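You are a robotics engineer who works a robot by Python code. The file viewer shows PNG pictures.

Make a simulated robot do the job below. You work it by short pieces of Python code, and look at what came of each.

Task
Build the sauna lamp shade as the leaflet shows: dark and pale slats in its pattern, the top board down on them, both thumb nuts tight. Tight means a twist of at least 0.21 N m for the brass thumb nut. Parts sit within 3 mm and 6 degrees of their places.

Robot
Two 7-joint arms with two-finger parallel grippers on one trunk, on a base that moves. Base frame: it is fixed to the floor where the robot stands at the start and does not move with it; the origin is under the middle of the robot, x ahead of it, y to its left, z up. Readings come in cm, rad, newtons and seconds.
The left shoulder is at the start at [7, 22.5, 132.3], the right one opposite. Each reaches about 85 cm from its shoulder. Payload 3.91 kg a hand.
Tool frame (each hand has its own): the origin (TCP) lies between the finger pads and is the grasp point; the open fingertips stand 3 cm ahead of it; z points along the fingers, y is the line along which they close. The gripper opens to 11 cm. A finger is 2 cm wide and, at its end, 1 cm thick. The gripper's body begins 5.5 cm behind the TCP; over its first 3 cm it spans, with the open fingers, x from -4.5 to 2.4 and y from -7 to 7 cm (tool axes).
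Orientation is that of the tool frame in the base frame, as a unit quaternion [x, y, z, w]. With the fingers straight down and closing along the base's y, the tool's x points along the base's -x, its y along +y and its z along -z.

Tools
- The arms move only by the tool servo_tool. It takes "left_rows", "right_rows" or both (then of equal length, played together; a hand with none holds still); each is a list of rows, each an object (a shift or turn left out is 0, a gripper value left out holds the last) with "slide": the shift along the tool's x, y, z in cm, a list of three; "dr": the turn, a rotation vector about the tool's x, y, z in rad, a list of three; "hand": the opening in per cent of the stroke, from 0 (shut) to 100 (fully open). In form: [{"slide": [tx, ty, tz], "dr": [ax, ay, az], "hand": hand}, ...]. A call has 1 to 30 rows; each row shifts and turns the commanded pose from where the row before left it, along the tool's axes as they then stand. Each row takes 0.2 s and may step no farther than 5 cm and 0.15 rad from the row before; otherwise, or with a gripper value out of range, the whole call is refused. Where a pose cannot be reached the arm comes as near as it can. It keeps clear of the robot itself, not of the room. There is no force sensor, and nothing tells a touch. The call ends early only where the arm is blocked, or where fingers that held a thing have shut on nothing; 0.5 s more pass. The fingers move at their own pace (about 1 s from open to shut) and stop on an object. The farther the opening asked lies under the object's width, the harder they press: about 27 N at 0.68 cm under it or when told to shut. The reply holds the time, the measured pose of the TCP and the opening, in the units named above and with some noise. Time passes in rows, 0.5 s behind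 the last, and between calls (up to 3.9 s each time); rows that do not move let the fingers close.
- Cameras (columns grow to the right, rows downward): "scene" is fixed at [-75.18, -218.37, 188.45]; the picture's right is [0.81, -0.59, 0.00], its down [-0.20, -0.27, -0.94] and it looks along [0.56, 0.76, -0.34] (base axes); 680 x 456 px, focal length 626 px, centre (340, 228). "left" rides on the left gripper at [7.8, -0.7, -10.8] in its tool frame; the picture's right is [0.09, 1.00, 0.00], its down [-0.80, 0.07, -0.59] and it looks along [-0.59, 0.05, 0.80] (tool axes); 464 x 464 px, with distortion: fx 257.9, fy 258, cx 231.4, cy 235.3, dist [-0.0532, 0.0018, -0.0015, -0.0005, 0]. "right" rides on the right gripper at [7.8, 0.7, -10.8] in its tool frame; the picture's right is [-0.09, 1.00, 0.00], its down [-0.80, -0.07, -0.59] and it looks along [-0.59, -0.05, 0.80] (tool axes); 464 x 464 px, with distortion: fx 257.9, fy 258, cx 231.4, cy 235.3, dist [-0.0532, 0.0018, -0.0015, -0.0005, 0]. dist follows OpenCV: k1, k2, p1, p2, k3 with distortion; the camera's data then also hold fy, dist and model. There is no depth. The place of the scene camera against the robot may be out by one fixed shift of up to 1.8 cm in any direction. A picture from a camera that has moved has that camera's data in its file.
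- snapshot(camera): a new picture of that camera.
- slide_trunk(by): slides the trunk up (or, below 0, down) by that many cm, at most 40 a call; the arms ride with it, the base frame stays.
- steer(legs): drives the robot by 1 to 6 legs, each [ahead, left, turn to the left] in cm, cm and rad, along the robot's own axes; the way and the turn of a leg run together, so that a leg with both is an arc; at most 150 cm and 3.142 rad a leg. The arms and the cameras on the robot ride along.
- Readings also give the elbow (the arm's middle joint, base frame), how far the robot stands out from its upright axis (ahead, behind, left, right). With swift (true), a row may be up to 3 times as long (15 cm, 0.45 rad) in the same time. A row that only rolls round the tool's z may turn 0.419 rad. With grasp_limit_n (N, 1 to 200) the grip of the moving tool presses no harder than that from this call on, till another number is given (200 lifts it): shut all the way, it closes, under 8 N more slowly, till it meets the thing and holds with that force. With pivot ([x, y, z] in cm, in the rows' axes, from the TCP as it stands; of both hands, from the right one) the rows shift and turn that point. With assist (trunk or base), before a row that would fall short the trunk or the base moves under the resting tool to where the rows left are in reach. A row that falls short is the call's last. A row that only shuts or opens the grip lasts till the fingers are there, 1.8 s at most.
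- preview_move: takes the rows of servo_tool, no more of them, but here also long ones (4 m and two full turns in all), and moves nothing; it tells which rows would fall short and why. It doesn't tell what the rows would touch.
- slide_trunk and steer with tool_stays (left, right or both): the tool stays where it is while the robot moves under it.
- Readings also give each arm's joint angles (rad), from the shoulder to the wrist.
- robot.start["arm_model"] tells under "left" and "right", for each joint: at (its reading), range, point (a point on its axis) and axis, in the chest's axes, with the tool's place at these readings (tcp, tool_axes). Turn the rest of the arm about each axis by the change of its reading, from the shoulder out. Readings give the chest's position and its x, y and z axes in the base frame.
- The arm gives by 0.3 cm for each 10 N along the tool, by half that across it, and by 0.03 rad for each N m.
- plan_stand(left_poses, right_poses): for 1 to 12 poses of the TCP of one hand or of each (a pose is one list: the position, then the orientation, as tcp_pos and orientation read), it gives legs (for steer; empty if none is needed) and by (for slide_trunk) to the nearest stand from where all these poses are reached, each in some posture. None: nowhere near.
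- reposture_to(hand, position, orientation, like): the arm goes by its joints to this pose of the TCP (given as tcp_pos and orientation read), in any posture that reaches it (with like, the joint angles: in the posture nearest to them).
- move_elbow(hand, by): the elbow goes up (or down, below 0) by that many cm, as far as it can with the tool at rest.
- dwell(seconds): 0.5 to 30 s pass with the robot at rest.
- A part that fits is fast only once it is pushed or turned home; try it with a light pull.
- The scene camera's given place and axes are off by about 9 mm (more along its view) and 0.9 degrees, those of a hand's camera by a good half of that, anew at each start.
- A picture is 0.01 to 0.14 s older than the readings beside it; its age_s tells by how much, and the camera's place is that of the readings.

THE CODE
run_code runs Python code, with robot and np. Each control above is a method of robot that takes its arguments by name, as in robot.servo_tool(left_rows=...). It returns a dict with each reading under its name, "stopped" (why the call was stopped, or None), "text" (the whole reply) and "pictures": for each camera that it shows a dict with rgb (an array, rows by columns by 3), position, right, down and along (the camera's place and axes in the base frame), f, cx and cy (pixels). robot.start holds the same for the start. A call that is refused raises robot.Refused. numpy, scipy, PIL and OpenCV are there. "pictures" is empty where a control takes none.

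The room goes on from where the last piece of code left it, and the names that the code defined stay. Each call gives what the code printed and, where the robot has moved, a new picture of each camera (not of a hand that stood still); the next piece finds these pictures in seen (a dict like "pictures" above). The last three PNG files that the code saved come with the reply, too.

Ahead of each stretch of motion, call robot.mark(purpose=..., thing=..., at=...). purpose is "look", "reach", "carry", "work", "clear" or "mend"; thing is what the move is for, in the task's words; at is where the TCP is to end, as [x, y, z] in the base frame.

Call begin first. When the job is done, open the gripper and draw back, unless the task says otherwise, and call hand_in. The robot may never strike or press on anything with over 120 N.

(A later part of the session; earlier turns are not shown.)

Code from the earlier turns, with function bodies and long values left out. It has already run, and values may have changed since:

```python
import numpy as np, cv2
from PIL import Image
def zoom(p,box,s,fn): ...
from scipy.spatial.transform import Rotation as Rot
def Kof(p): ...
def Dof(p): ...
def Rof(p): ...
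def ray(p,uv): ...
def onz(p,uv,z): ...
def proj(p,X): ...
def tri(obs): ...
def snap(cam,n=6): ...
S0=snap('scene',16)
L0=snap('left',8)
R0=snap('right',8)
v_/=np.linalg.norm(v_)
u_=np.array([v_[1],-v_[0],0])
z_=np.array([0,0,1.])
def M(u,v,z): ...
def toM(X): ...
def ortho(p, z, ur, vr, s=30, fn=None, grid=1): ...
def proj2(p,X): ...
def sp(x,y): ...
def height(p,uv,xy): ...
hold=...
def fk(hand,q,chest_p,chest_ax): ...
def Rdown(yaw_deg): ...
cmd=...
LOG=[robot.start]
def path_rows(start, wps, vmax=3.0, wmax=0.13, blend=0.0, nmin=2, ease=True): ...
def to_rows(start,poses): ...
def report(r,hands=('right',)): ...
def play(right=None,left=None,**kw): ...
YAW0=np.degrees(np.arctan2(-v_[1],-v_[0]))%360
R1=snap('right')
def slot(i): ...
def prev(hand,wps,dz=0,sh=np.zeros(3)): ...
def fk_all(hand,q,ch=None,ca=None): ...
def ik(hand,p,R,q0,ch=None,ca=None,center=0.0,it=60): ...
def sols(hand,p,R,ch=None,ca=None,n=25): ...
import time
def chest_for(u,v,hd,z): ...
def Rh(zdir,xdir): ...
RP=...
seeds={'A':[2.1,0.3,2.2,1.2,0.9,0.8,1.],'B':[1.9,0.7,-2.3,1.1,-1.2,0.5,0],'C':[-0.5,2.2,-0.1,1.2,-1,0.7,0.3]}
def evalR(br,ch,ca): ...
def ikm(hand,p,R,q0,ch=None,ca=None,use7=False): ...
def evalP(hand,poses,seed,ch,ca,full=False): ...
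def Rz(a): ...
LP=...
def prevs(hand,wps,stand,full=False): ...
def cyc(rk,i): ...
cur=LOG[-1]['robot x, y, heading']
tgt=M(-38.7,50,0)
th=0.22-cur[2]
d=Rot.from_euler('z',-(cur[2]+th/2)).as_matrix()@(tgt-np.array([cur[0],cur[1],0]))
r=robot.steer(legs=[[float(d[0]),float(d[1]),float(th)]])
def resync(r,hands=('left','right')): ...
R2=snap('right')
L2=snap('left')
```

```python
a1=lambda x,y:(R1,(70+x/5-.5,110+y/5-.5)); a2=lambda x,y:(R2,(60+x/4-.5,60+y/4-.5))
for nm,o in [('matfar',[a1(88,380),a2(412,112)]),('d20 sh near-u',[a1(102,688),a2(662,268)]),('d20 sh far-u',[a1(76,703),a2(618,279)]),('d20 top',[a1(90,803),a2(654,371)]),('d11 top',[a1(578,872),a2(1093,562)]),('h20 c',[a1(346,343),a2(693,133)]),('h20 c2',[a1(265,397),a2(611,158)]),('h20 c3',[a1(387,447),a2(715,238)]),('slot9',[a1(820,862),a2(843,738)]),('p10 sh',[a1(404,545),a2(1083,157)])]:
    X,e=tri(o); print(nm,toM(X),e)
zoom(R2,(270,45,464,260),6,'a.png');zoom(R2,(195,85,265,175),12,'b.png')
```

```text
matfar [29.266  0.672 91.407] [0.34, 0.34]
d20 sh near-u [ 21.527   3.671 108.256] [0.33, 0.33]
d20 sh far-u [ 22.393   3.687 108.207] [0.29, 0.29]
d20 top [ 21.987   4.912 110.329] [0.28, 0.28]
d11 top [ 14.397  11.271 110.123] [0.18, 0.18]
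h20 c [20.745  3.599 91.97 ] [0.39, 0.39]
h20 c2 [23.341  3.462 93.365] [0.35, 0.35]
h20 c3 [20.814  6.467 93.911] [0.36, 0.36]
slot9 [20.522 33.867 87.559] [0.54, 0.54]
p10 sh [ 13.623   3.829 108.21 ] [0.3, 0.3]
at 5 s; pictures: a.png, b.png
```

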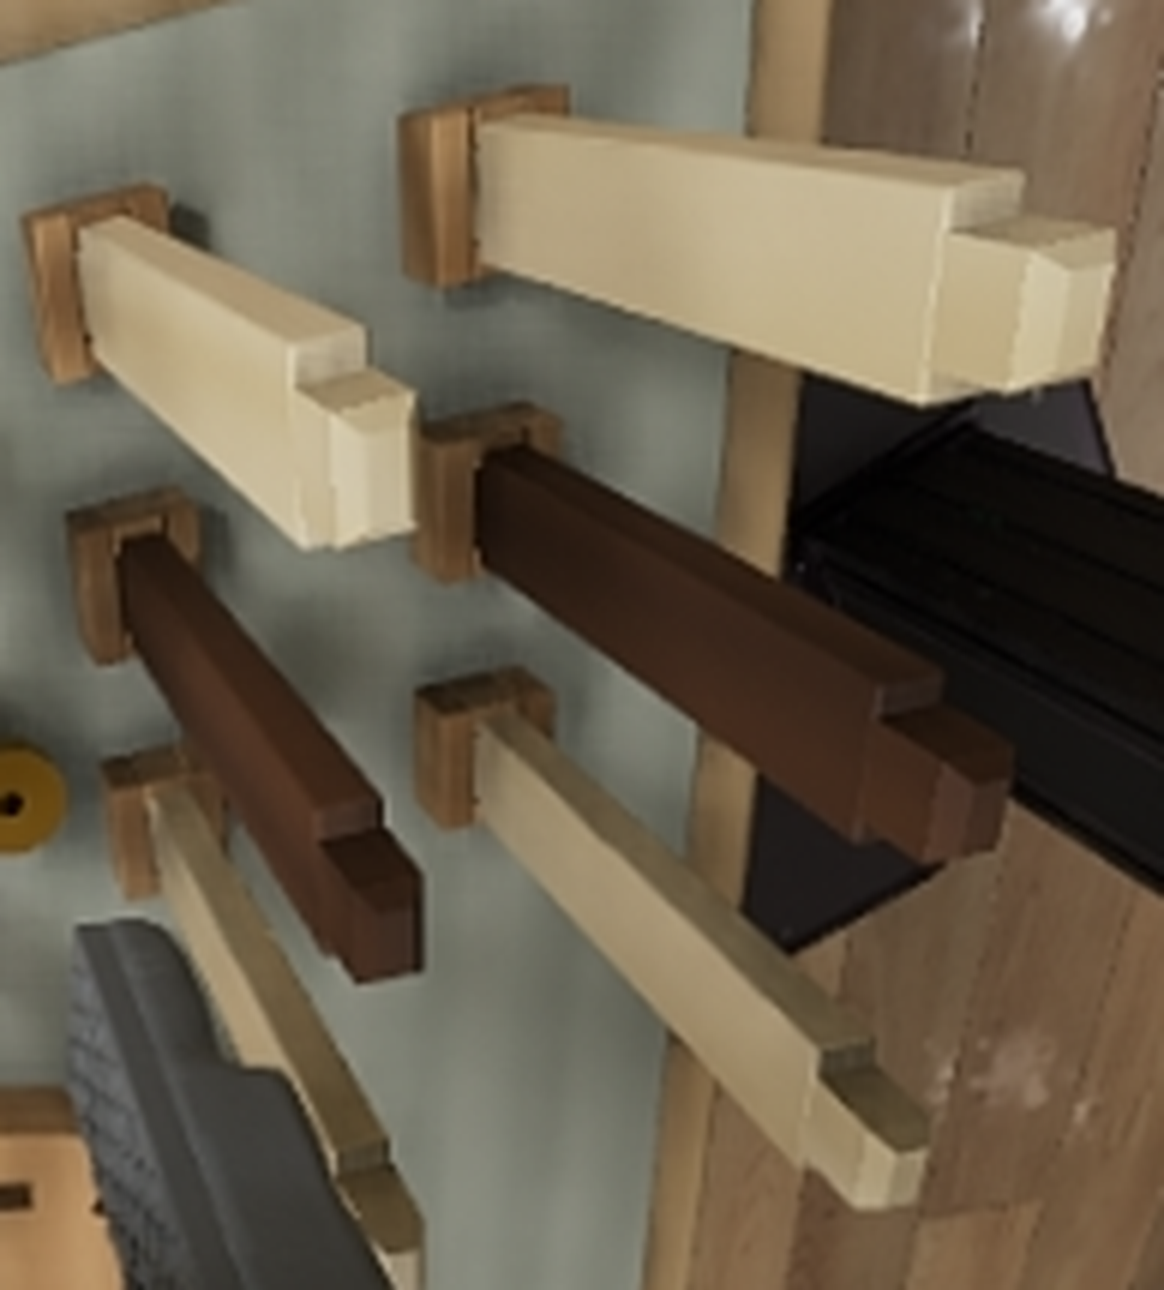

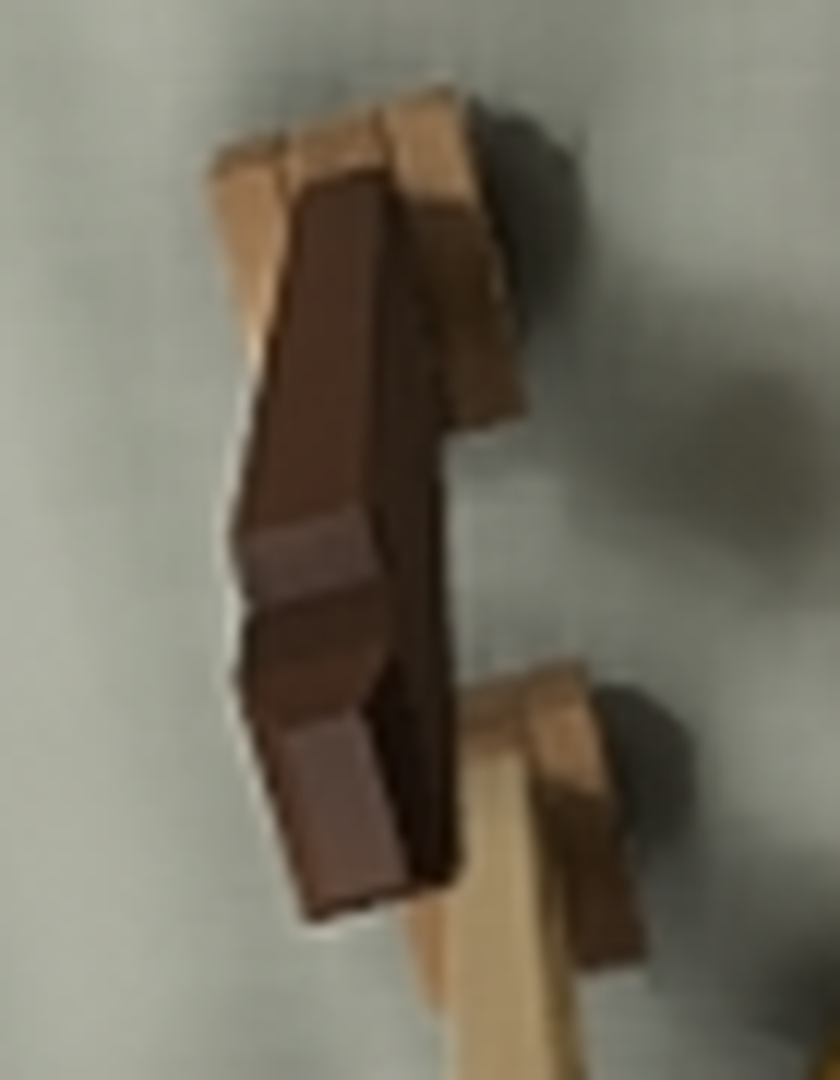

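```python
def orth(R):
    u,s,vt=np.linalg.svd(R); return u@vt
GM={'right':[np.array([7.94,0.65,-10.82]),orth(np.array([[-0.089,-0.8013,-0.592],[0.996,-0.071,-0.054],[0.001,-0.5947,0.8043]]))],
    'left':[np.array([7.555,-0.677,-10.82]),orth(np.array([[0.088,-0.801,-0.593],[0.996,0.071,0.0525],[0.0005,-0.595,0.804]]))]}
def toolcam(h,m=None):
    m=GM[h] if m is None else m
    p=dict(R0); p['position']=m[0]; p['right'],p['down'],p['along']=m[1].T; return p
for g in (11,6.8):
    print(proj2(toolcam('right'),[[1,-g/2,3],[-1,-g/2,3],[1,g/2,3],[-1,g/2,3]]))
print(proj2(toolcam('left'),[[1,-5.5,3],[-1,-5.5,3],[1,5.5,3],[-1,5.5,3]]))
def tiles(p,pts,fn,hw=12,s=14,cols=4,gam=0.7,marks=None):
    T=[]
    for i,c in enumerate(pts):
        pp=p[i] if isinstance(p,list) else p
        x0,y0=int(round(c[0]))-hw,int(round(c[1]))-hw
        im=Image.fromarray(pp['rgb']).crop((x0,y0,x0+2*hw+1,y0+2*hw+1)).resize(((2*hw+1)*s,)*2,Image.BICUBIC)
        im=(255*(np.array(im)/255.)**gam).astype(np.uint8).copy()
        for k in range(2*hw+1):
            q=int((k+.5)*s)
            if (x0+k)%5==0: cv2.line(im,(q,0),(q,8),(0,255,255),1);cv2.putText(im,str(x0+k),(q-14,22),0,0.42,(255,255,0),1)
            if (y0+k)%5==0: cv2.line(im,(0,q),(8,q),(0,255,255),1);cv2.putText(im,str(y0+k),(10,q+4),0,0.42,(255,255,0),1)
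        cv2.circle(im,(int((c[0]-x0+.5)*s),int((c[1]-y0+.5)*s)),2,(255,0,0),-1)
        im[-1]=255;im[:,-1]=255
        T.append(im)
    while len(T)%cols:T.append(T[0]*0)
    Image.fromarray(np.vstack([np.hstack(T[i:i+cols]) for i in range(0,len(T),cols)])).save(fn)
tiles([R0]*4+[R2]*4+[L0]*4,[(140.2,208.8),(147.7,232.5),(315.8,196.8),(312.5,223.2),(172.5,206),(178.3,230),(282,199),(280.5,224.5),(140,179.5),(144.5,208),(326,196),(319,222)],'a.png')
```

```text
[[140.944 198.683]
 [149.917 225.793]
 [324.735 183.959]
 [320.894 213.064]]
[[174.774 195.821]
 [181.498 223.412]
 [288.852 186.674]
 [287.564 215.515]]
[[138.1   177.689]
 [142.013 207.642]
 [324.543 192.884]
 [315.322 220.74 ]]
at 5 s; pictures: a.png
```

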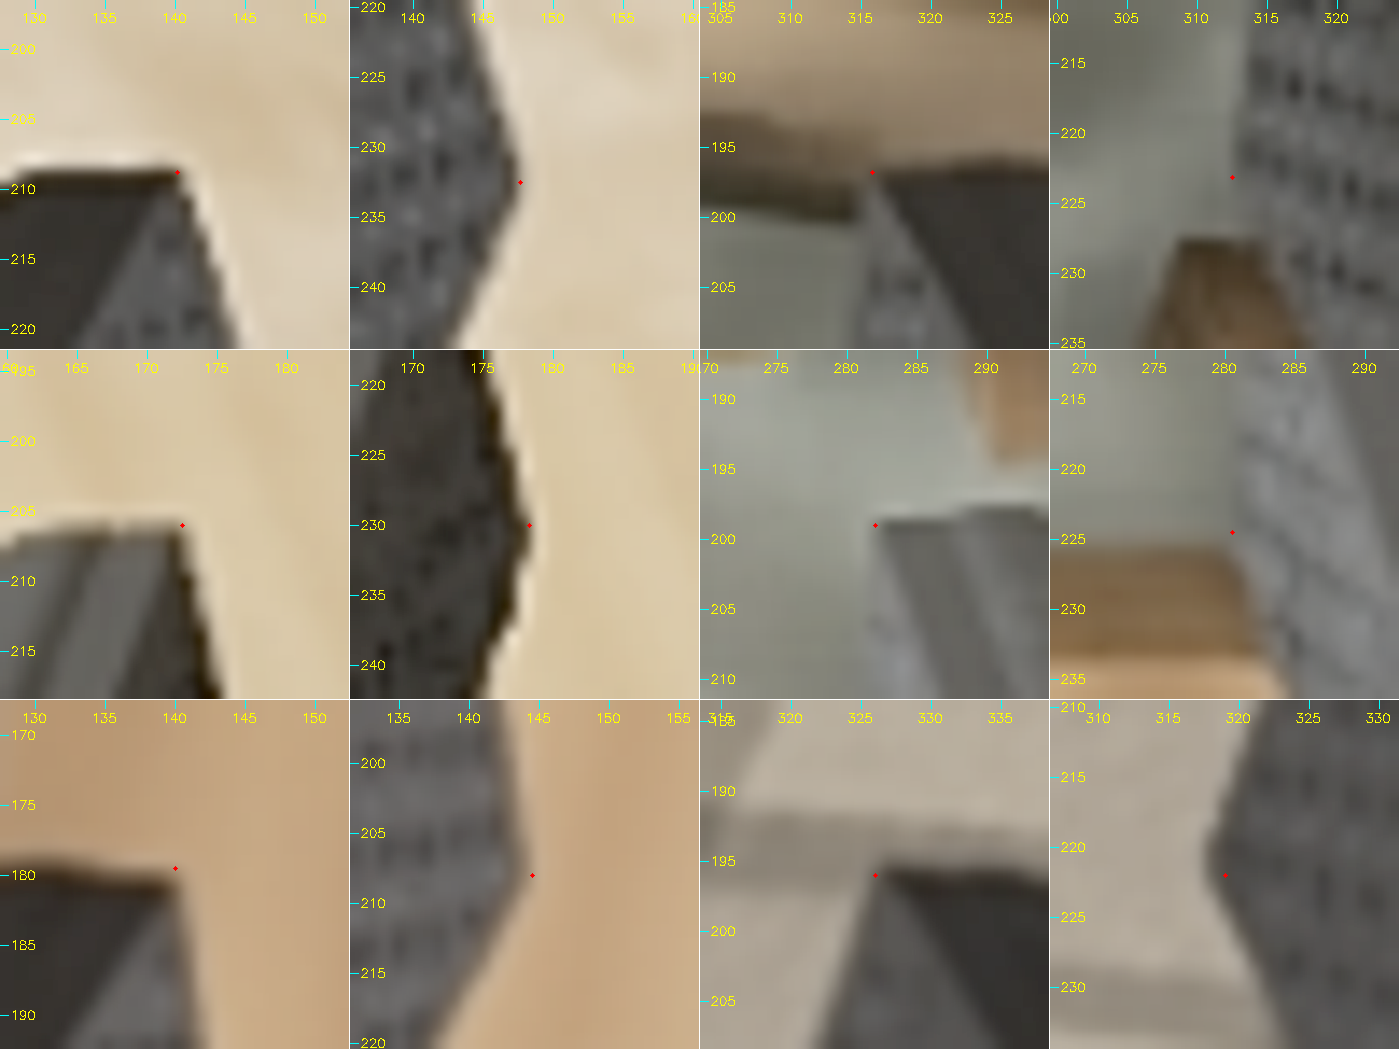

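```python
PR={}   # name -> [value, prior mean, sigma]
def par(n,v,s): 
    v=np.atleast_1d(np.array(v,float)); PR[n]=[v.copy(),v.copy(),np.broadcast_to(np.array(s,float),v.shape).copy()]
class Acc:
    def __init__(s): s.used=set()
    def __getitem__(s,k): s.used.add(k); return PR[k][0]
A_=Acc()
rv=lambda a: cv2.Rodrigues(np.array(a,float))[0]
RM=np.array([u_,v_,z_]).T
par('m_right',np.zeros(6),[.5]*3+[.009]*3);par('m_left',np.zeros(6),[.5]*3+[.009]*3);par('m_scene',np.zeros(6),[1.2]*3+[.015]*3)
par('odo0',np.zeros(3),[.15,.15,.002]); par('arm_left',np.zeros(6),[.15]*3+[.002]*3)
VW={}
def addview(n,cam,p,gap=None,old=False,sp=.04,sr=.001):
    V=dict(cam=cam,p=p,gap=gap,old=old,img=cv2.GaussianBlur(p['flt'],(0,0),0.5))
    if cam!='scene':
        Rt=Rof(p)@GM[cam][1].T; V['Rt']=Rt; V['t']=p['position']-Rt@GM[cam][0]; par('v_'+n,np.zeros(6),[sp]*3+[sr]*3)
    VW[n]=V
def toolpose(n):
    V=VW[n]; d=A_['v_'+n]
    if V['cam']=='left': d=d+A_['arm_left']
    t=V['t']+d[:3]; R=rv(d[3:])@V['Rt']
    if V['old']:
        o=A_['odo0']; Q=rv([0,0,o[2]]); t=Q@t+np.array([o[0],o[1],0]); R=Q@R
    return t,R
def mount(h):
    m=A_['m_'+h]; return GM[h][0]+m[:3], rv(m[3:])@GM[h][1]
def campose(n):
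    V=VW[n]
    if V['cam']=='scene':
        m=A_['m_scene']; return V['p']['position']+m[:3], rv(m[3:])@Rof(V['p'])
    t,R=toolpose(n); a,B=mount(V['cam']); return t+R@a,R@B
def cam(n):
    c,R=campose(n); p=dict(VW[n]['p']); p['position']=c; p['right'],p['down'],p['along']=R.T; return p
def pj(n,X):
    c,R=campose(n); p=VW[n]['p']; Xc=(np.reshape(X,(-1,3))-c)@R; x=Xc[:,0]/Xc[:,2];y=Xc[:,1]/Xc[:,2]
    k1,k2,p1,p2,k3=Dof(p); r2=x*x+y*y; f=1+k1*r2+k2*r2*r2
    return np.stack([p['f']*(x*f+2*p1*x*y+p2*(r2+2*x*x))+p['cx'],p.get('fy',p['f'])*(y*f+p1*(r2+2*y*y)+2*p2*x*y)+p['cy']],1)
# ---- objects: return list of segments (N,2,3) in world, and boxes
par('mat',[0,0,90,0],[2,2,2,.03]); par('matsz',[30,70],2)
def matF():
    m=A_['mat']; return M(*m[:3]),RM@rv([0,0,m[3]])
def rect(a,b,z,c=(0,0)):
    q=np.array([[-a,-b],[a,-b],[a,b],[-a,b]])/2+c; q=np.c_[q,np.full(4,z)]; return np.stack([q,np.roll(q,-1,0)],1)
def verts(a,b,z0,z1,c=(0,0)):
    q=np.array([[-a,-b],[a,-b],[a,b],[-a,b]])/2+c; return np.stack([np.c_[q,np.full(4,z0)],np.c_[q,np.full(4,z1)]],1)
def o_mat():
    t,R=matF(); a,b=A_['matsz']; return rect(a,b,0,(a/2,b/2))@R.T+t,[]
par('grid',[6.2,5.4,8.2,6.5],[1,1,.3,.3]); par('hsz',[2.7,3.4,2.0],.5)
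def o_hold():
    t,R=matF(); g=A_['grid']; a,b,h=A_['hsz']; S=[];B=[]
    for i in range(3):
        for j in range(3):
            c=(g[0]+i*g[2],g[1]+j*g[3]); S+=[rect(a,b,h,c),verts(a,b,0,h,c)]; B.append((t+R@[c[0],c[1],h/2],R,np.array([a,b,h])/2))
    return np.vstack(S)@R.T+t,B
# slat frame: origin at top shoulder centre; x thickness, y width
par('ssz',[1.0,2.6,15.0,1.5,2.0,0.55,1.15,1.35],[.2,.3,.01,.3,.4,.2,.3,.3]); par('sz0',[107.3],2)
def slatgeo(t,R):
    T,W,Ln,tw,th,tt2,tw2,th1=A_['ssz']
    S=np.vstack([verts(T,W,-Ln,0),rect(T,W,0)[[0,2]],rect(tt2,tw2,th),rect(T,W,-Ln)])
    B=[(t+R@[0,0,-Ln/2],R,np.array([T,W,Ln])/2),(t+R@[0,0,th1/2],R,np.array([T,tw,th1])/2),(t+R@[0,0,th/2],R,np.array([tt2,tw2,th])/2)]
    return S@R.T+t,B
def rackslatF(k):
    t,R=matF(); g=A_['grid']; s=A_['s_'+k]; i,j=int(k[1]),int(k[2])
    Q=R@rv(s[2:5]); b=t+R@[g[0]+i*g[2]+s[0],g[1]+j*g[3]+s[1],0]; b[2]=A_['sz0'][0]-16
    return b+Q@[0,0,16],Q
OB={'mat':o_mat,'hold':o_hold}
RK=list(hold)
for k in RK:
    par('s_'+k,np.zeros(5),[.06,.06,.015,.015,.03]); OB[k]=lambda k=k: slatgeo(*rackslatF(k))
par('bsz',[12.5,4.1,10.3,20,1.1,1.7,7.7,2.1,0.4],[.5,.5,.5,.3,.2,.2,.4,.3,.1])
par('base',[21.6,36.5,93.3,0],[2,2,2,.03]); par('top',[15.3,65.2,93.5,np.pi/2],[2,2,2,.05])
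def boardgeo(holes):
    Rb,bk,rs,pit,sa,sb,hv,hu,hr=A_['bsz']
    a=np.radians(np.linspace(-90,90,49)); q=np.c_[-Rb*np.cos(a),Rb*np.sin(a),0*a]
    q=np.vstack([q,[bk,Rb,0],[bk,-Rb,0]]); S=[np.stack([q,np.roll(q,-1,0)],1)]
    r0=rect(sa,sb,0,(-rs,0))
    for i in range(9): S.append(r0@rv([0,0,-np.radians(pit*(4-i))]).T)
    if holes:
        a=np.radians(np.arange(0,360,45)); 
        for sg in (1,-1):
            q=np.c_[hu+hr*np.cos(a)/.924,sg*hv+hr*np.sin(a)/.924,0*a]; S.append(np.stack([q,np.roll(q,-1,0)],1))
    return np.vstack(S)
def baseF(n='base'):
    b=A_[n]; return M(*b[:3]),RM@rv([0,0,b[3]])
def o_base():
    t,R=baseF(); b=A_['bsz']
    return boardgeo(False)@R.T+t,[(t+R@[b[7],sg*b[6],7.5],R,np.array([1,1,7.5])) for sg in (1,-1)]+[(t+R@[b[7],sg*b[6],9.5],R,np.array([.4,.4,9.5])) for sg in (1,-1)]+[(t+R@[-3,0,-1.6],R,np.array([7.2,12,1.4]))]
def o_top():
    t,R=baseF('top'); return boardgeo(True)@R.T+t,[(t+R@[-3,0,-.7],R,np.array([7.5,12.8,.5]))]
OB['base']=o_base;OB['top']=o_top
def gripboxes(t,R,g):
    B=[(t+R@[-1,0,-8.3],R,np.array([3.5,7.3,2.1])),(t+R@[0,0,-6.2],R,np.array([1.75,7.3,1.2]))]
    for sg in (1,-1):
        B+=[(t+R@[0,sg*(g/2+.55),-1.2],R,np.array([1.25,.8,4.45])),(t+R@[0,sg*(g/2+1),-3],R,np.array([1.3,1.2,3.6]))]
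    return B
def hidden(c,X,boxes,eps=0.03):
    D=X-c; h=np.zeros(len(X),bool)
    for t,R,hs in boxes:
        o=(c-t)@R; d=D@R; d=np.where(np.abs(d)<1e-9,1e-9,d); hs=hs-eps
        t1=(-hs-o)/d;t2=(hs-o)/d; a=np.minimum(t1,t2).max(1); b=np.maximum(t1,t2).min(1)
        h|=(a<b)&(a<1)&(b>0)
    return h
from scipy.ndimage import map_coordinates
EO={}; PO={}
def samples(n,on,others,step=3.0):
    V=VW[n]; S,_=OB[on](); c,Rc=campose(n); boxes=[]
    for o in others: boxes+=OB[o]()[1]
    if V['cam']!='scene': boxes+=gripboxes(*toolpose(n),V['gap'])
    boxes+=V.get('extra',[])
    dist=np.linalg.norm(S.mean(1)-c,axis=1); idx=[];fr=[]
    dv=S[:,1]-S[:,0]; vd=(S.mean(1)-c)/dist[:,None]
    Lp=np.linalg.norm(np.cross(dv,vd),axis=1)/dist*V['p']['f']
    for i,l in enumerate(Lp):
        m=int(np.clip((l-2)/step,1,40)); mg=min(.3,1./max(l,1e-3)); idx+=[i]*m; fr+=list(mg+(1-2*mg)*(np.arange(m)+.5)/m)
    idx=np.array(idx);fr=np.array(fr); X=S[idx,0]+dv[idx]*fr[:,None]
    uv=pj(n,X); tg=pj(n,X+dv[idx]*1e-3)-uv; tg/=np.linalg.norm(tg,axis=1)[:,None]+1e-12
    H,W=V['img'].shape[:2]; Xc=(X-c)@Rc
    ok=(uv[:,0]>4)&(uv[:,0]<W-5)&(uv[:,1]>4)&(uv[:,1]<H-5)&(Xc[:,2]>0.5*np.linalg.norm(Xc,axis=1))&~hidden(c,X,boxes)
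    return idx[ok],fr[ok],uv[ok],tg[ok]
def match(n,on,others,rad=3,thr=4,sig=0.4,only=None):
    V=VW[n]; idx,fr,uv,tg=samples(n,on,others)
    if only is not None:
        k=np.isin(idx,only); idx,fr,uv,tg=idx[k],fr[k],uv[k],tg[k]
    if len(idx)==0: EO.pop((n,on),None); return
    nr=np.c_[-tg[:,1],tg[:,0]]; ds=np.arange(-rad-.5,rad+.51,.25)
    Pp=uv[:,None,None]+nr[:,None,None]*ds[None,:,None,None]+tg[:,None,None]*np.array([-1,0,1.])[None,None,:,None]
    if 'spl' not in V:
        from scipy.ndimage import spline_filter
        V['spl']=[spline_filter(V['img'][...,k].astype(float)) for k in range(3)]
    pr=np.stack([map_coordinates(V['spl'][k],[Pp[...,1],Pp[...,0]],order=3,prefilter=False,mode='mirror').mean(2) for k in range(3)],-1)
    g=np.sqrt((((pr[:,2:]-pr[:,:-2])/.5)**2).mean(-1)); d=ds[1:-1]
    pk=(g[:,1:-1]>g[:,2:])&(g[:,1:-1]>=g[:,:-2])&(g[:,1:-1]>thr)
    sc=np.where(pk,np.sqrt(g[:,1:-1])*np.exp(-.5*(d[1:-1]/(rad*.6))**2),0); j=sc.argmax(1)+1; ok=sc.max(1)>0; ar=np.arange(len(j))
    den=g[ar,j-1]-2*g[ar,j]+g[ar,j+1]; off=d[j]+.25*.5*(g[ar,j-1]-g[ar,j+1])/np.where(np.abs(den)<1e-9,-1,den)
    if ok.sum()==0: EO.pop((n,on),None); return
    EO[(n,on)]=dict(idx=idx[ok],fr=fr[ok],uv=(uv+nr*off[:,None])[ok],nr=nr[ok],sig=sig*np.sqrt(1+(8/g[ar,j][ok])**2))
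def eres(k):
    e=EO[k]; S,_=OB[k[1]](); X=S[e['idx'],0]*(1-e['fr'][:,None])+S[e['idx'],1]*e['fr'][:,None]
    return ((pj(k[0],X)-e['uv'])*e['nr']).sum(1)/e['sig']
def solve(free=None,it=5,keys=None,pkeys=None,verbose=True):
    global COV
    fs=[(lambda k=k:eres(k)) for k in (EO if keys is None else keys) if k in EO]+[PO[k] for k in (PO if pkeys is None else pkeys)]
    names=[n for n in PR if free is None or n in free]; off={};N=0
    for n in names: off[n]=N;N+=len(PR[n][0])
    for _ in range(it):
        Hh=np.zeros((N,N));gg=np.zeros(N);allr=[]
        for n in names:
            v,m,s=PR[n]; i=off[n]+np.arange(len(v)); Hh[i,i]+=1/s**2; gg[i]+=(v-m)/s**2
        for f in fs:
            A_.used=set(); r0=f(); us=[n for n in A_.used if n in off]; J=[];I=[]
            if not us: continue
            for n in us:
                v=PR[n][0]
                for i in range(len(v)):
                    o=v[i]; v[i]=o+1e-5; J.append((f()-r0)/1e-5); v[i]=o; I.append(off[n]+i)
            J=np.array(J).T; w=1/(1+(r0/1.5)**2); Hh[np.ix_(I,I)]+=J.T@(J*w[:,None]); gg[I]+=J.T@(w*r0); allr.append(r0)
        dx=-np.linalg.solve(Hh,gg)
        for n in names: PR[n][0]+=dx[off[n]:off[n]+len(PR[n][0])]
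    sd=np.sqrt(np.diag(np.linalg.inv(Hh))); COV={n:sd[off[n]:off[n]+len(PR[n][0])] for n in names}
    if verbose and allr: a=np.concatenate(allr); print('n',len(a),'med',np.median(np.abs(a)).round(2),'out',(np.abs(a)>3).mean().round(2))
def show(*ns):
    for n in ns: print(n,PR[n][0].round(4).tolist(),'+-',COV[n].round(3).tolist() if n in COV else '')
def overlay(n,objs,box,s,fn,gam=0.8):
    im=Image.fromarray(VW[n]['p']['rgb']).crop(box); im=np.array(im.resize((int(im.width*s),int(im.height*s)),Image.BICUBIC)); im=(255*(im/255.)**gam).astype(np.uint8).copy()
    for o in objs:
        for q in samples(n,o,objs,1.5)[2]: cv2.circle(im,(int((q[0]-box[0]+.5)*s),int((q[1]-box[1]+.5)*s)),1,(0,255,0),-1)
    Image.fromarray(im).save(fn)
addview('R0','right',R0,11,True);addview('R1','right',R1,6.8,True);addview('R2','right',R2,6.8);addview('L0','left',L0,11,True);addview('L2','left',L2,11);addview('S0','scene',S0)
par('fing',[0.95,3.0,0.0],[.08,.08,.03]); par('screw',[1.6,-6.6,2.4,4.45],[1,1,1,1])
def tj(h,X): return proj2(toolcam(h,mount(h)),X)
def fobs(h,g,uv):
    def f():
        w,z,dg=A_['fing']; y=g/2+dg
        return ((tj(h,[[w,-y,z],[-w,-y,z],[w,y,z],[-w,y,z]])-np.array(uv))/np.array([[.35,.35],[.35,.9],[.35,.35],[.35,.9]])).ravel()
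    return f
PO['f1']=fobs('right',11,[(140.4,208.6),(147.9,232.3),(315.9,196.8),(312.3,223.2)])
PO['f2']=fobs('right',6.8,[(172.7,206),(178.5,230.5),(282,198.7),(280.5,224.8)])
PO['f3']=fobs('left',11,[(140.2,180.3),(144.3,208),(326,195.5),(317.5,221.5)])
def sobs(h,uv):
    def f():
        x,z,a,b=A_['screw']; return ((tj(h,[[x,-b,z],[x,-a,z],[x,a,z],[x,b,z]])-np.array(uv))/.5).ravel()
    return f
SR=[(20+345/6-.5,180+822/6-.5),(20+718/6-.5,180+811/6-.5),(290+80/6-.5,180+764/6-.5),(290+488/6-.5,180+738/6-.5)]
SL=[(296/4-.5,1152/4-.5),(606/4-.5,1174/4-.5),(334.5,302.5),(403,305.5)]
def ptobs(name,obs,s=.6):
    X,_=tri([(cam(n),uv) for n,uv in obs]); par('p_'+name,X,20)
    PO['p_'+name]=lambda: np.concatenate([(pj(n,A_['p_'+name])[0]-np.array(uv))/s for n,uv in obs])
def mobs(name,fn,obs,s=.6): PO[name]=lambda: np.concatenate([(pj(n,fn())[0]-np.array(uv))/s for n,uv in obs])
def matc(a,b):
    def f():
        t,R=matF(); s=A_['matsz']; return t+R@[a*s[0],b*s[1],0]
    return f
MC=[('R0',(260.8,191.5)),('R1',(254,93)),('R2',(397,24.5)),('R1',(87.1,185.5)),('R2',(162.5,87.5)),('L0',(259,85.5)),('L2',(261,50))]
tiles([R0]*4+[L0]*4+[VW[n]['p'] for n,_ in MC],SR+SL+[u for _,u in MC],'a.png',hw=10,s=13,cols=5)
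```

```text
at 5 s; pictures: a.png
```

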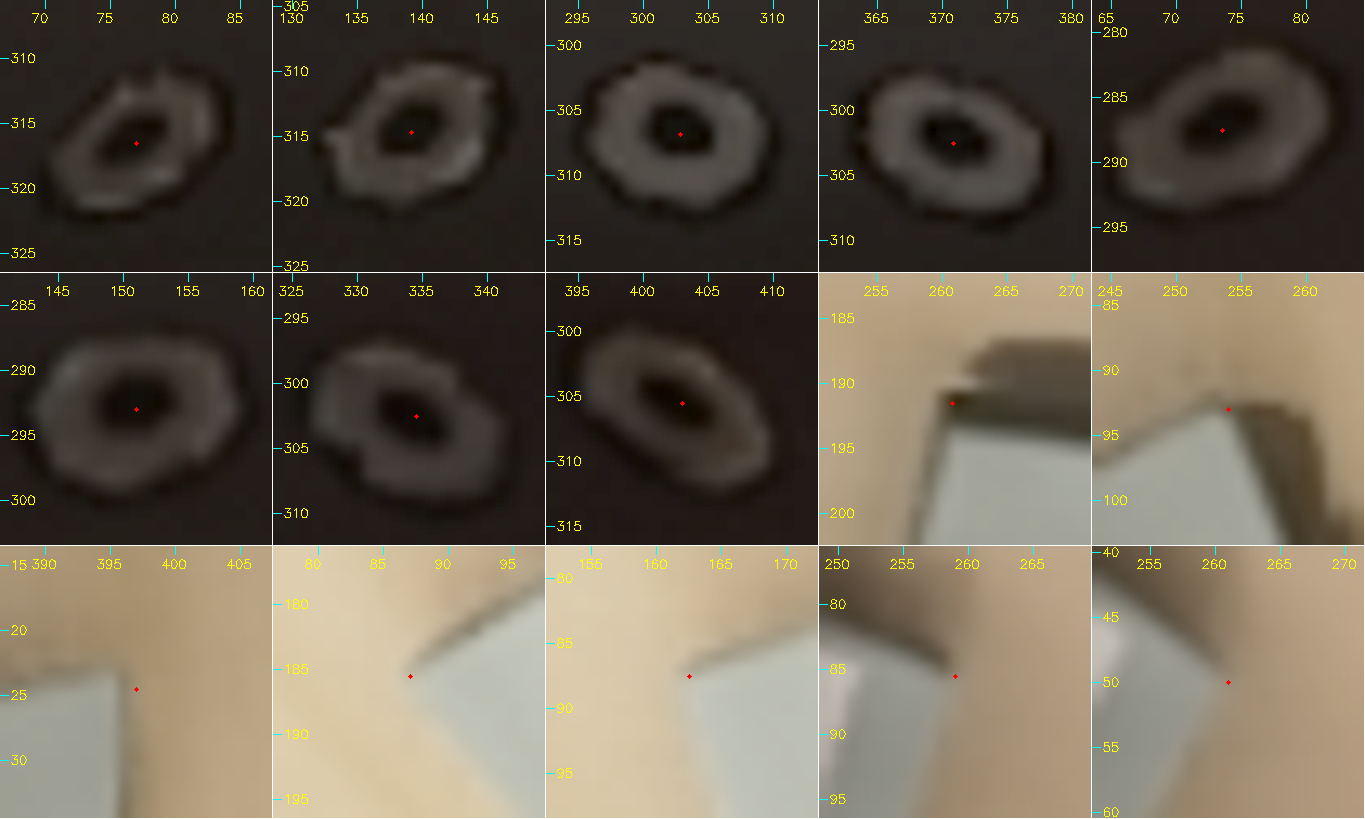

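```python
PO['sr']=sobs('right',SR);PO['sl']=sobs('left',[(73.5,287.3),(151,293),(334.3,303),(402.3,306)])
mobs('mc00',matc(0,0),[('R0',(260.5,193)),('R1',(254,92.3)),('R2',(395.8,22.8)),('S0',(327.3,315.5))])
mobs('mc10',matc(1,0),[('R1',(86.8,185.7)),('R2',(161.5,87.7)),('S0',(405.3,298.5))])
mobs('mc01',matc(0,1),[('L0',(258.8,85.5)),('L2',(261,50)),('S0',(264.6,246.2))])
def slatpt(k,f):
    def g():
        t,R=rackslatF(k); s=A_['ssz']; return t+R@np.array([f[0]*s[0]/2,f[1]*s[1]/2,f[2]*s[4]])
    return g
b1=lambda x,y:('R1',a1(x,y)[1]); b2=lambda x,y:('R2',a2(x,y)[1]); b3=lambda x,y:('R2',(270+x/6-.5,45+y/6-.5)); b4=lambda x,y:('R2',(195+x/12-.5,85+y/12-.5))
mobs('i1',slatpt('d20',(-1,-1,0)),[b1(102,688),b4(360,503)],1)
mobs('i2',slatpt('d20',(1,-1,0)),[b1(76,703),b4(232,535)],1)
mobs('i3',slatpt('d20',(0,0,1)),[b1(90,803),b4(345,810)],1)
mobs('i4',slatpt('d11',(0,0,1)),[b1(578,872),b3(385,945)],1)
mobs('i5',slatpt('p10',(-1,-1,0)),[b1(404,545),b3(363,325)],1)
mobs('i6',slatpt('p00',(-1,-1,0)),[b1(778,372),b3(1024,170)],1)
mobs('i7',slatpt('p00',(1,-1,0)),[b1(733,391),b3(950,190)],1)
mobs('i8',slatpt('d01',(-1,-1,0)),[b1(918,634),b3(945,670)],1)
def holdpt(k,f):
    def g():
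        t,R=matF(); gr=A_['grid']; s=A_['hsz']; return t+R@np.array([gr[0]+int(k[0])*gr[2]+f[0]*s[0]/2,gr[1]+int(k[1])*gr[3]+f[1]*s[1]/2,f[2]*s[2]])
    return g
mobs('i9',holdpt('20',(-1,1,1)),[b1(387,447),b4(528,412)],1)
mobs('i10',holdpt('20',(1,-1,1)),[b1(265,400),b4(210,178)],1)
mobs('i11',holdpt('00',(1,-1,1)),[b1(722,153),b3(435,112)],1)
def slotpt(n,i):
    def g():
        t,R=baseF(n); b=A_['bsz']; a=np.radians(b[3]*(5-i)); return t+R@[-b[2]*np.cos(a),b[2]*np.sin(a),0]
    return g
l0=lambda x,y:('L0',(x/4-.5,y/4-.5)); r0=lambda x,y:('R0',(232+x/4-.5,150+y/4-.5))
for i,o in {1:[l0(268,733),r0(890,660),('L2',(23.5,111))],2:[l0(229,642),r0(912,618),('L2',(15.5,81))],3:[l0(157,553),r0(909,580)],4:[l0(60,476),r0(881,551)],5:[r0(828,536)],6:[r0(758,541)],7:[b1(903,877)],8:[b1(820,862)],9:[b2(843,738)]}.items(): mobs('ib%d'%i,slotpt('base',i),o,.7)
for i,o in {1:[l0(790,464),('L2',(189,61.5))],2:[l0(677,469),('L2',(157.5,56))],3:[l0(582,515),('L2',(127.5,64))],4:[l0(519,590),('L2',(105.5,82))],5:[l0(494,679),('L2',(93,107))],8:[l0(605,909)],9:[l0(681,951)]}.items(): mobs('it%d'%i,slotpt('top',i),o,.7)
solve(it=25); show('m_right','m_left','odo0','mat','matsz','grid','hsz','ssz','sz0','bsz','base','top','fing','screw')
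for k,f in PO.items(): print(k,f().round(1))
ALL=list(OB)
overlay('R2',ALL,(150,10,464,300),4,'a.png');overlay('R1',ALL,(70,80,320,310),4,'b.png');overlay('L0',ALL,(0,0,300,300),4,'c.png')
```

```text
n 158 med 0.21 out 0.0
m_right [0.6548, 0.1746, -0.4184, -0.0038, 0.015, -0.0161] +- [0.065, 0.032, 0.1, 0.002, 0.003, 0.002]
m_left [0.1106, -0.2052, 0.0309, -0.0029, -0.0011, -0.0024] +- [0.064, 0.039, 0.098, 0.002, 0.004, 0.002]
odo0 [-0.083, 0.1216, 0.0012] +- [0.071, 0.078, 0.001]
mat [-0.7699, 0.1565, 90.9899, -0.0056] +- [0.099, 0.092, 0.187, 0.002]
matsz [29.7362, 69.813] +- [0.137, 0.183]
grid [6.0611, 4.3224, 8.0961, 6.457] +- [0.11, 0.078, 0.075, 0.174]
hsz [2.5983, 3.1749, 2.1457] +- [0.139, 0.119, 0.222]
ssz [0.8921, 2.5713, 15.0, 1.5, 1.9822, 0.55, 1.15, 1.35] +- [0.059, 0.127, 0.01, 0.3, 0.111, 0.2, 0.3, 0.3]
sz0 [108.1677] +- [0.146]
bsz [12.5, 4.1, 10.0019, 19.9181, 1.1, 1.7, 7.7, 2.1, 0.4] +- [0.5, 0.5, 0.081, 0.118, 0.2, 0.2, 0.4, 0.3, 0.1]
base [21.4592, 36.8923, 93.5495, -0.007] +- [0.143, 0.13, 0.192, 0.006]
top [14.5239, 65.1749, 94.6465, 1.5708] +- [0.158, 0.18, 0.299, 0.005]
fing [0.9461, 3.013, 0.016] +- [0.015, 0.078, 0.021]
screw [2.1524, -6.1871, 2.5394, 4.6192] +- [0.129, 0.128, 0.054, 0.098]
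f1 [-0.  -0.8  0.5  0.4 -0.4  0.   0.5 -0.8]
f2 [ 0.3  0.3  0.1  0.3 -0.5  0.7  0.6 -0.4]
f3 [ 1.  -0.1 -0.8  0.4  0.9 -0.  -0.2  0.1]
sr [-0.5 -0.1  0.  -0.3 -0.1  0.1 -0.1  0.3]
sl [-0.   0.2 -0.1 -0.2  0.   0.2 -0.3 -0.2]
mc00 [ 0.7  0.1 -0.2  0.3 -0.2  0.1 -0.  -0.3]
mc10 [-0.7 -0.3  0.1 -0.5  0.2  0.4]
mc01 [ 0.4 -0.1 -0.1 -0.3 -0.2 -0. ]
i1 [-0.1  0.5  0.4 -0.1]
i2 [-0.9  0.4  0.   0.1]
i3 [ 0.  -0.3  0.  -0.2]
i4 [ 0.1  0.8  0.2 -0.4]
i5 [ 0.2 -0.2 -0.2 -0. ]
i6 [-0.1 -0.2 -0.1  0.3]
i7 [ 0.   0.1  0.1 -0.3]
i8 [ 0.4 -0.5 -0.4  0.1]
i9 [ 1.1 -0.2 -0.6  0.3]
i10 [-0.4 -0.3 -0.1 -0.6]
i11 [0.2 0.6 0.1 0.7]
ib1 [-0.1 -0.1  0.4 -0.4 -0.8 -0. ]
ib2 [-0.1  0.4 -0.1 -0.2  0.5  0. ]
ib3 [ 0.   0.   0.  -0.2]
ib4 [-0.1  0.2 -0.1 -0.1]
ib5 [0.2 0. ]
ib6 [ 0.5 -0.7]
ib7 [-0.   0.1]
ib8 [-0.3  0.4]
ib9 [-0.4 -0.4]
it1 [-0.5 -0.6 -0.1  0.5]
it2 [-0.  -0.  -0.2  0.4]
it3 [ 0.  -0.   0.5 -0.6]
it4 [-0.  -0.1 -0.1 -0.2]
it5 [-0.2 -0.1  0.4  0.2]
it8 [0.1 0.3]
it9 [-0.1  0.3]
at 5 s; pictures: a.png, b.png, c.png
```

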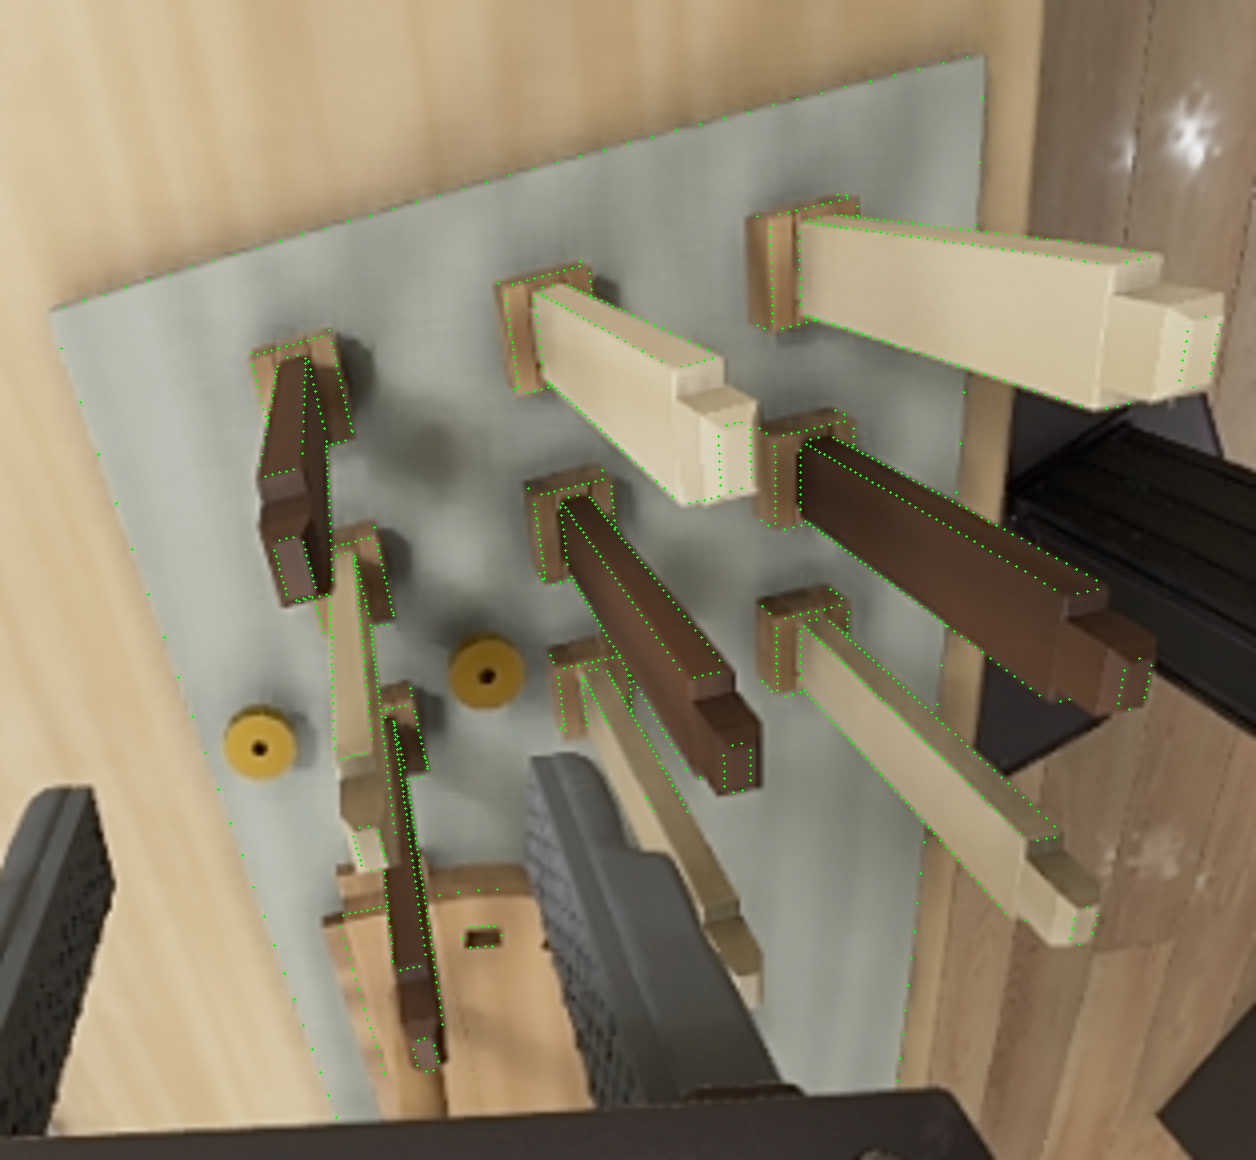

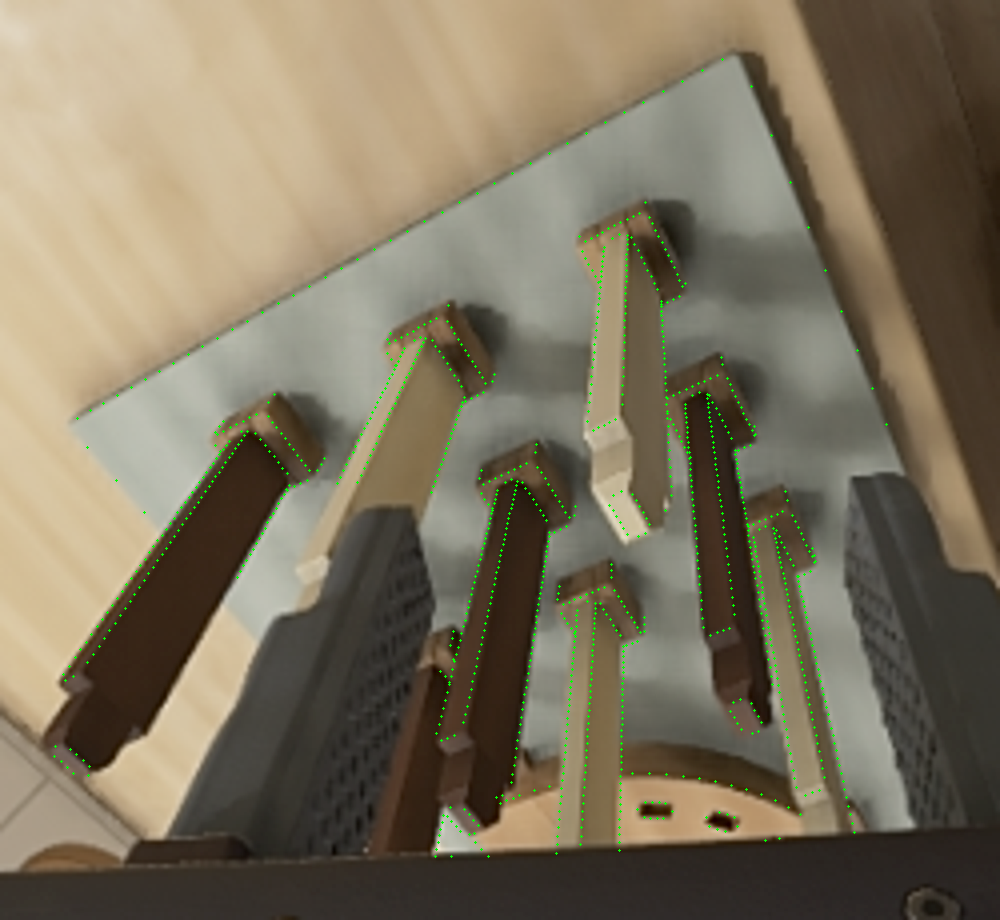

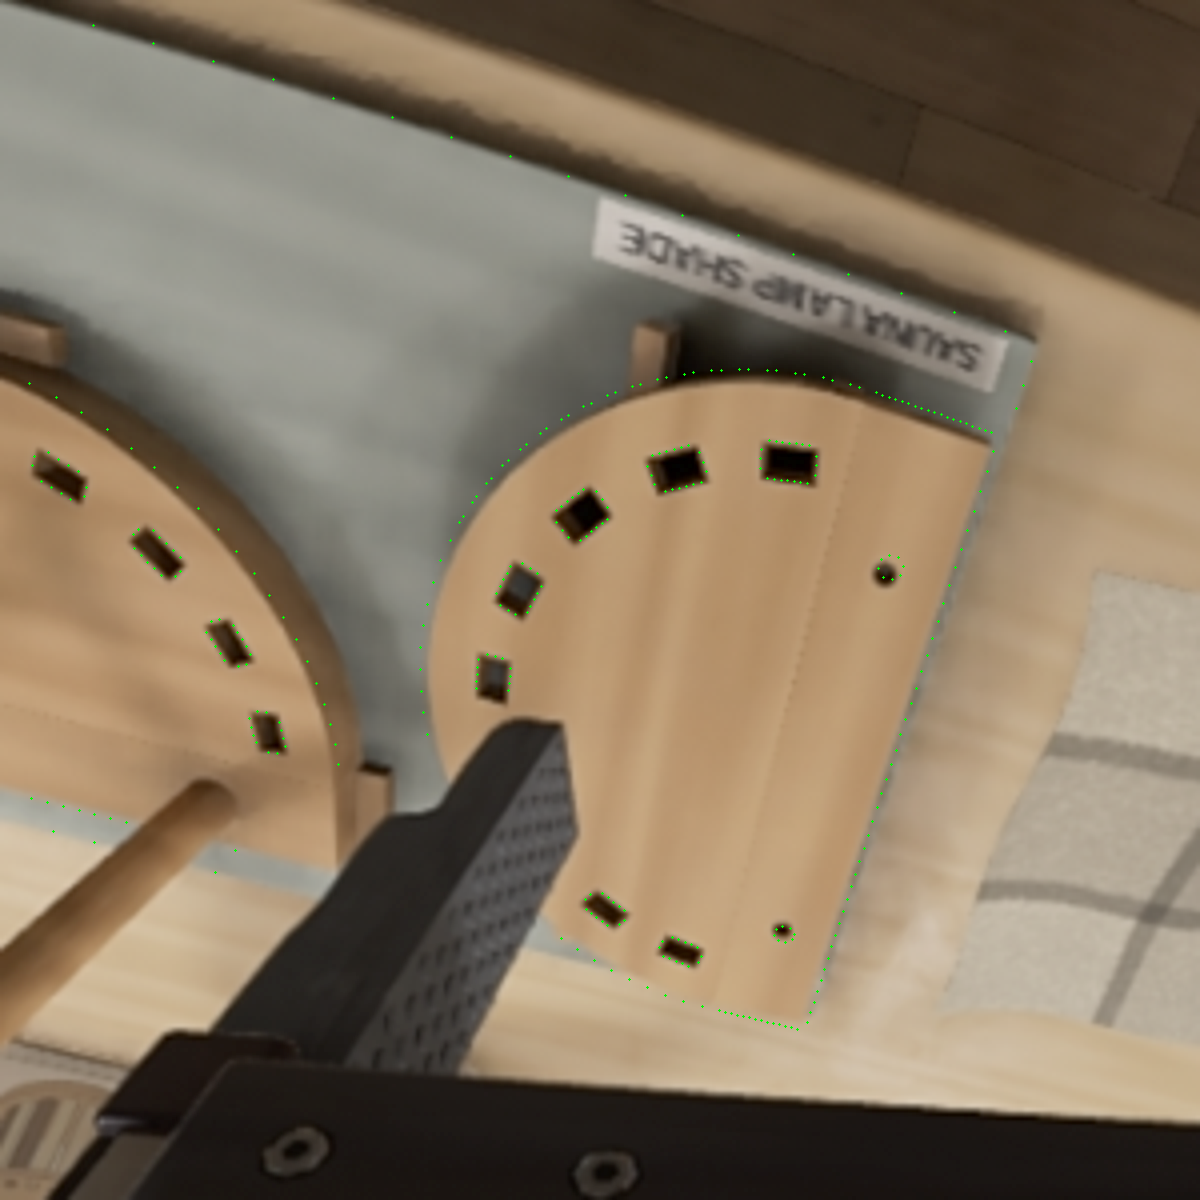

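```python
PR['bsz'][0][[0,1,6,7]]=PR['bsz'][1][[0,1,6,7]]=[12.2,4.0,7.5,2.0]
def refit(views,objs,rads=(3,2,1.5),free=None,occ=None,keys=None,pkeys=None):
    for rad in rads:
        for n in views:
            for o in objs: match(n,o,occ or VW[n].get('objs',objs),rad,sig={'mat':0.9,'hold':0.7}.get(o,0.45))
        solve(free,it=3,keys=keys,pkeys=pkeys,verbose=rad==rads[-1])
for n in VW: VW[n]['objs']=list(ALL)
t0=time.time()
refit(['R0','R1','R2','L0','L2'],ALL)
show('m_right','m_left','odo0','arm_left','mat','matsz','grid','hsz','ssz','sz0','bsz','base','top','fing',*['s_'+k for k in RK],*['v_'+k for k in VW if k!='S0']);print(time.time()-t0)
t,R=rackslatF('d20'); print(toM(t))
def gripR(R):  # tool: z down the slat, x = -slat y
    return Rh(-R[:,2],-R[:,1])
Rg=gripR(matF()[1])
r=play(right=path_rows(cmd['right'],[(t+z_*6.2,Rg,32)]))
R3=snap('right'); addview('R3','right',R3,r['right_finger_gap']); VW['R3']['objs']=list(ALL)
overlay('R3',ALL,(150,10,464,300),4,'a.png')
```

```text
n 2193 med 0.23 out 0.0
m_right [0.7412, 0.1697, -0.4397, -0.0035, 0.0115, -0.0175] +- [0.043, 0.023, 0.096, 0.001, 0.001, 0.001]
m_left [0.1878, -0.2035, 0.0089, -0.0027, -0.0044, -0.0019] +- [0.043, 0.028, 0.095, 0.002, 0.002, 0.002]
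odo0 [-0.1208, 0.1025, 0.0021] +- [0.053, 0.061, 0.001]
arm_left [-0.1221, -0.1578, 0.0649, -0.001, -0.0001, -0.0002] +- [0.095, 0.118, 0.093, 0.002, 0.002, 0.002]
mat [-0.6914, 0.188, 91.1241, -0.0038] +- [0.063, 0.056, 0.122, 0.001]
matsz [29.719, 69.6668] +- [0.065, 0.131]
grid [6.0733, 4.292, 8.051, 6.3635] +- [0.027, 0.02, 0.018, 0.016]
hsz [2.6764, 3.1381, 2.2233] +- [0.021, 0.022, 0.059]
ssz [0.9225, 2.5566, 15.002, 1.5, 2.0443, 0.5291, 1.1318, 1.35] +- [0.007, 0.009, 0.01, 0.3, 0.024, 0.013, 0.023, 0.3]
sz0 [108.2883] +- [0.108]
bsz [12.1576, 3.9847, 9.9575, 19.99, 1.0338, 1.6245, 7.4689, 1.9972, 0.3503] +- [0.03, 0.018, 0.027, 0.029, 0.012, 0.018, 0.025, 0.022, 0.011]
base [21.2989, 36.9267, 93.7486, -0.0041] +- [0.07, 0.086, 0.128, 0.003]
top [14.4806, 65.0232, 94.7494, 1.5696] +- [0.091, 0.125, 0.135, 0.002]
fing [0.9539, 3.0153, 0.0326] +- [0.014, 0.078, 0.02]
s_p00 [-0.0167, 0.0026, -0.0016, -0.0002, 0.0003] +- [0.02, 0.018, 0.002, 0.002, 0.006]
s_d01 [0.0037, 0.029, 0.0008, -0.0016, 0.0127] +- [0.019, 0.021, 0.002, 0.002, 0.006]
s_p02 [0.032, -0.0295, -0.0022, -0.0029, 0.0122] +- [0.021, 0.032, 0.003, 0.002, 0.005]
s_p10 [0.0173, 0.0052, -0.0015, -0.0031, -0.0054] +- [0.018, 0.019, 0.002, 0.002, 0.007]
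s_d11 [0.0019, 0.0138, 0.0003, -0.002, -0.0005] +- [0.017, 0.024, 0.002, 0.002, 0.006]
s_p12 [0.0288, -0.0155, 0.0003, -0.004, 0.0025] +- [0.021, 0.038, 0.004, 0.003, 0.01]
s_d20 [-0.0163, 0.0023, -0.0033, -0.0003, 0.0035] +- [0.025, 0.025, 0.002, 0.002, 0.008]
s_p21 [0.0108, 0.023, -0.0005, -0.0022, 0.0179] +- [0.024, 0.046, 0.003, 0.002, 0.007]
s_d22 [-0.0113, 0.0087, 0.0015, -0.0011, -0.01] +- [0.026, 0.049, 0.004, 0.002, 0.008]
v_R0 [-0.0103, 0.0619, -0.0148, -0.0002, 0.0004, 0.0011] +- [0.035, 0.034, 0.036, 0.001, 0.001, 0.001]
v_R1 [0.0115, -0.0315, 0.0299, -0.0003, -0.0005, -0.0003] +- [0.032, 0.031, 0.032, 0.001, 0.001, 0.001]
v_R2 [0.008, -0.0194, -0.0215, 0.0002, 0.0, -0.0002] +- [0.037, 0.035, 0.031, 0.001, 0.001, 0.001]
v_L0 [-0.0098, -0.0231, -0.0098, -0.0004, -0.0003, 0.0004] +- [0.036, 0.035, 0.032, 0.001, 0.001, 0.001]
v_L2 [0.0011, 0.0119, 0.0144, 0.0002, 0.0002, -0.0004] +- [0.037, 0.035, 0.033, 0.001, 0.001, 0.001]
4.401959657669067
[ 21.479   4.451 108.288]
right t 6.3 stop None cmdM [ 21.479   4.451 114.488] meas-cmd [-0.182  0.016 -0.028] rot [-0.001  0.002 -0.003] gap 3.46
   q [-0.216, 2.224, -0.464, 1.351, -0.981, 0.768, 0.37] fk-cmd [-0.705  0.021  0.29 ] chest [5.79, -8.82, 132.31]
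at 6 s; pictures: scene, right, a.png
```

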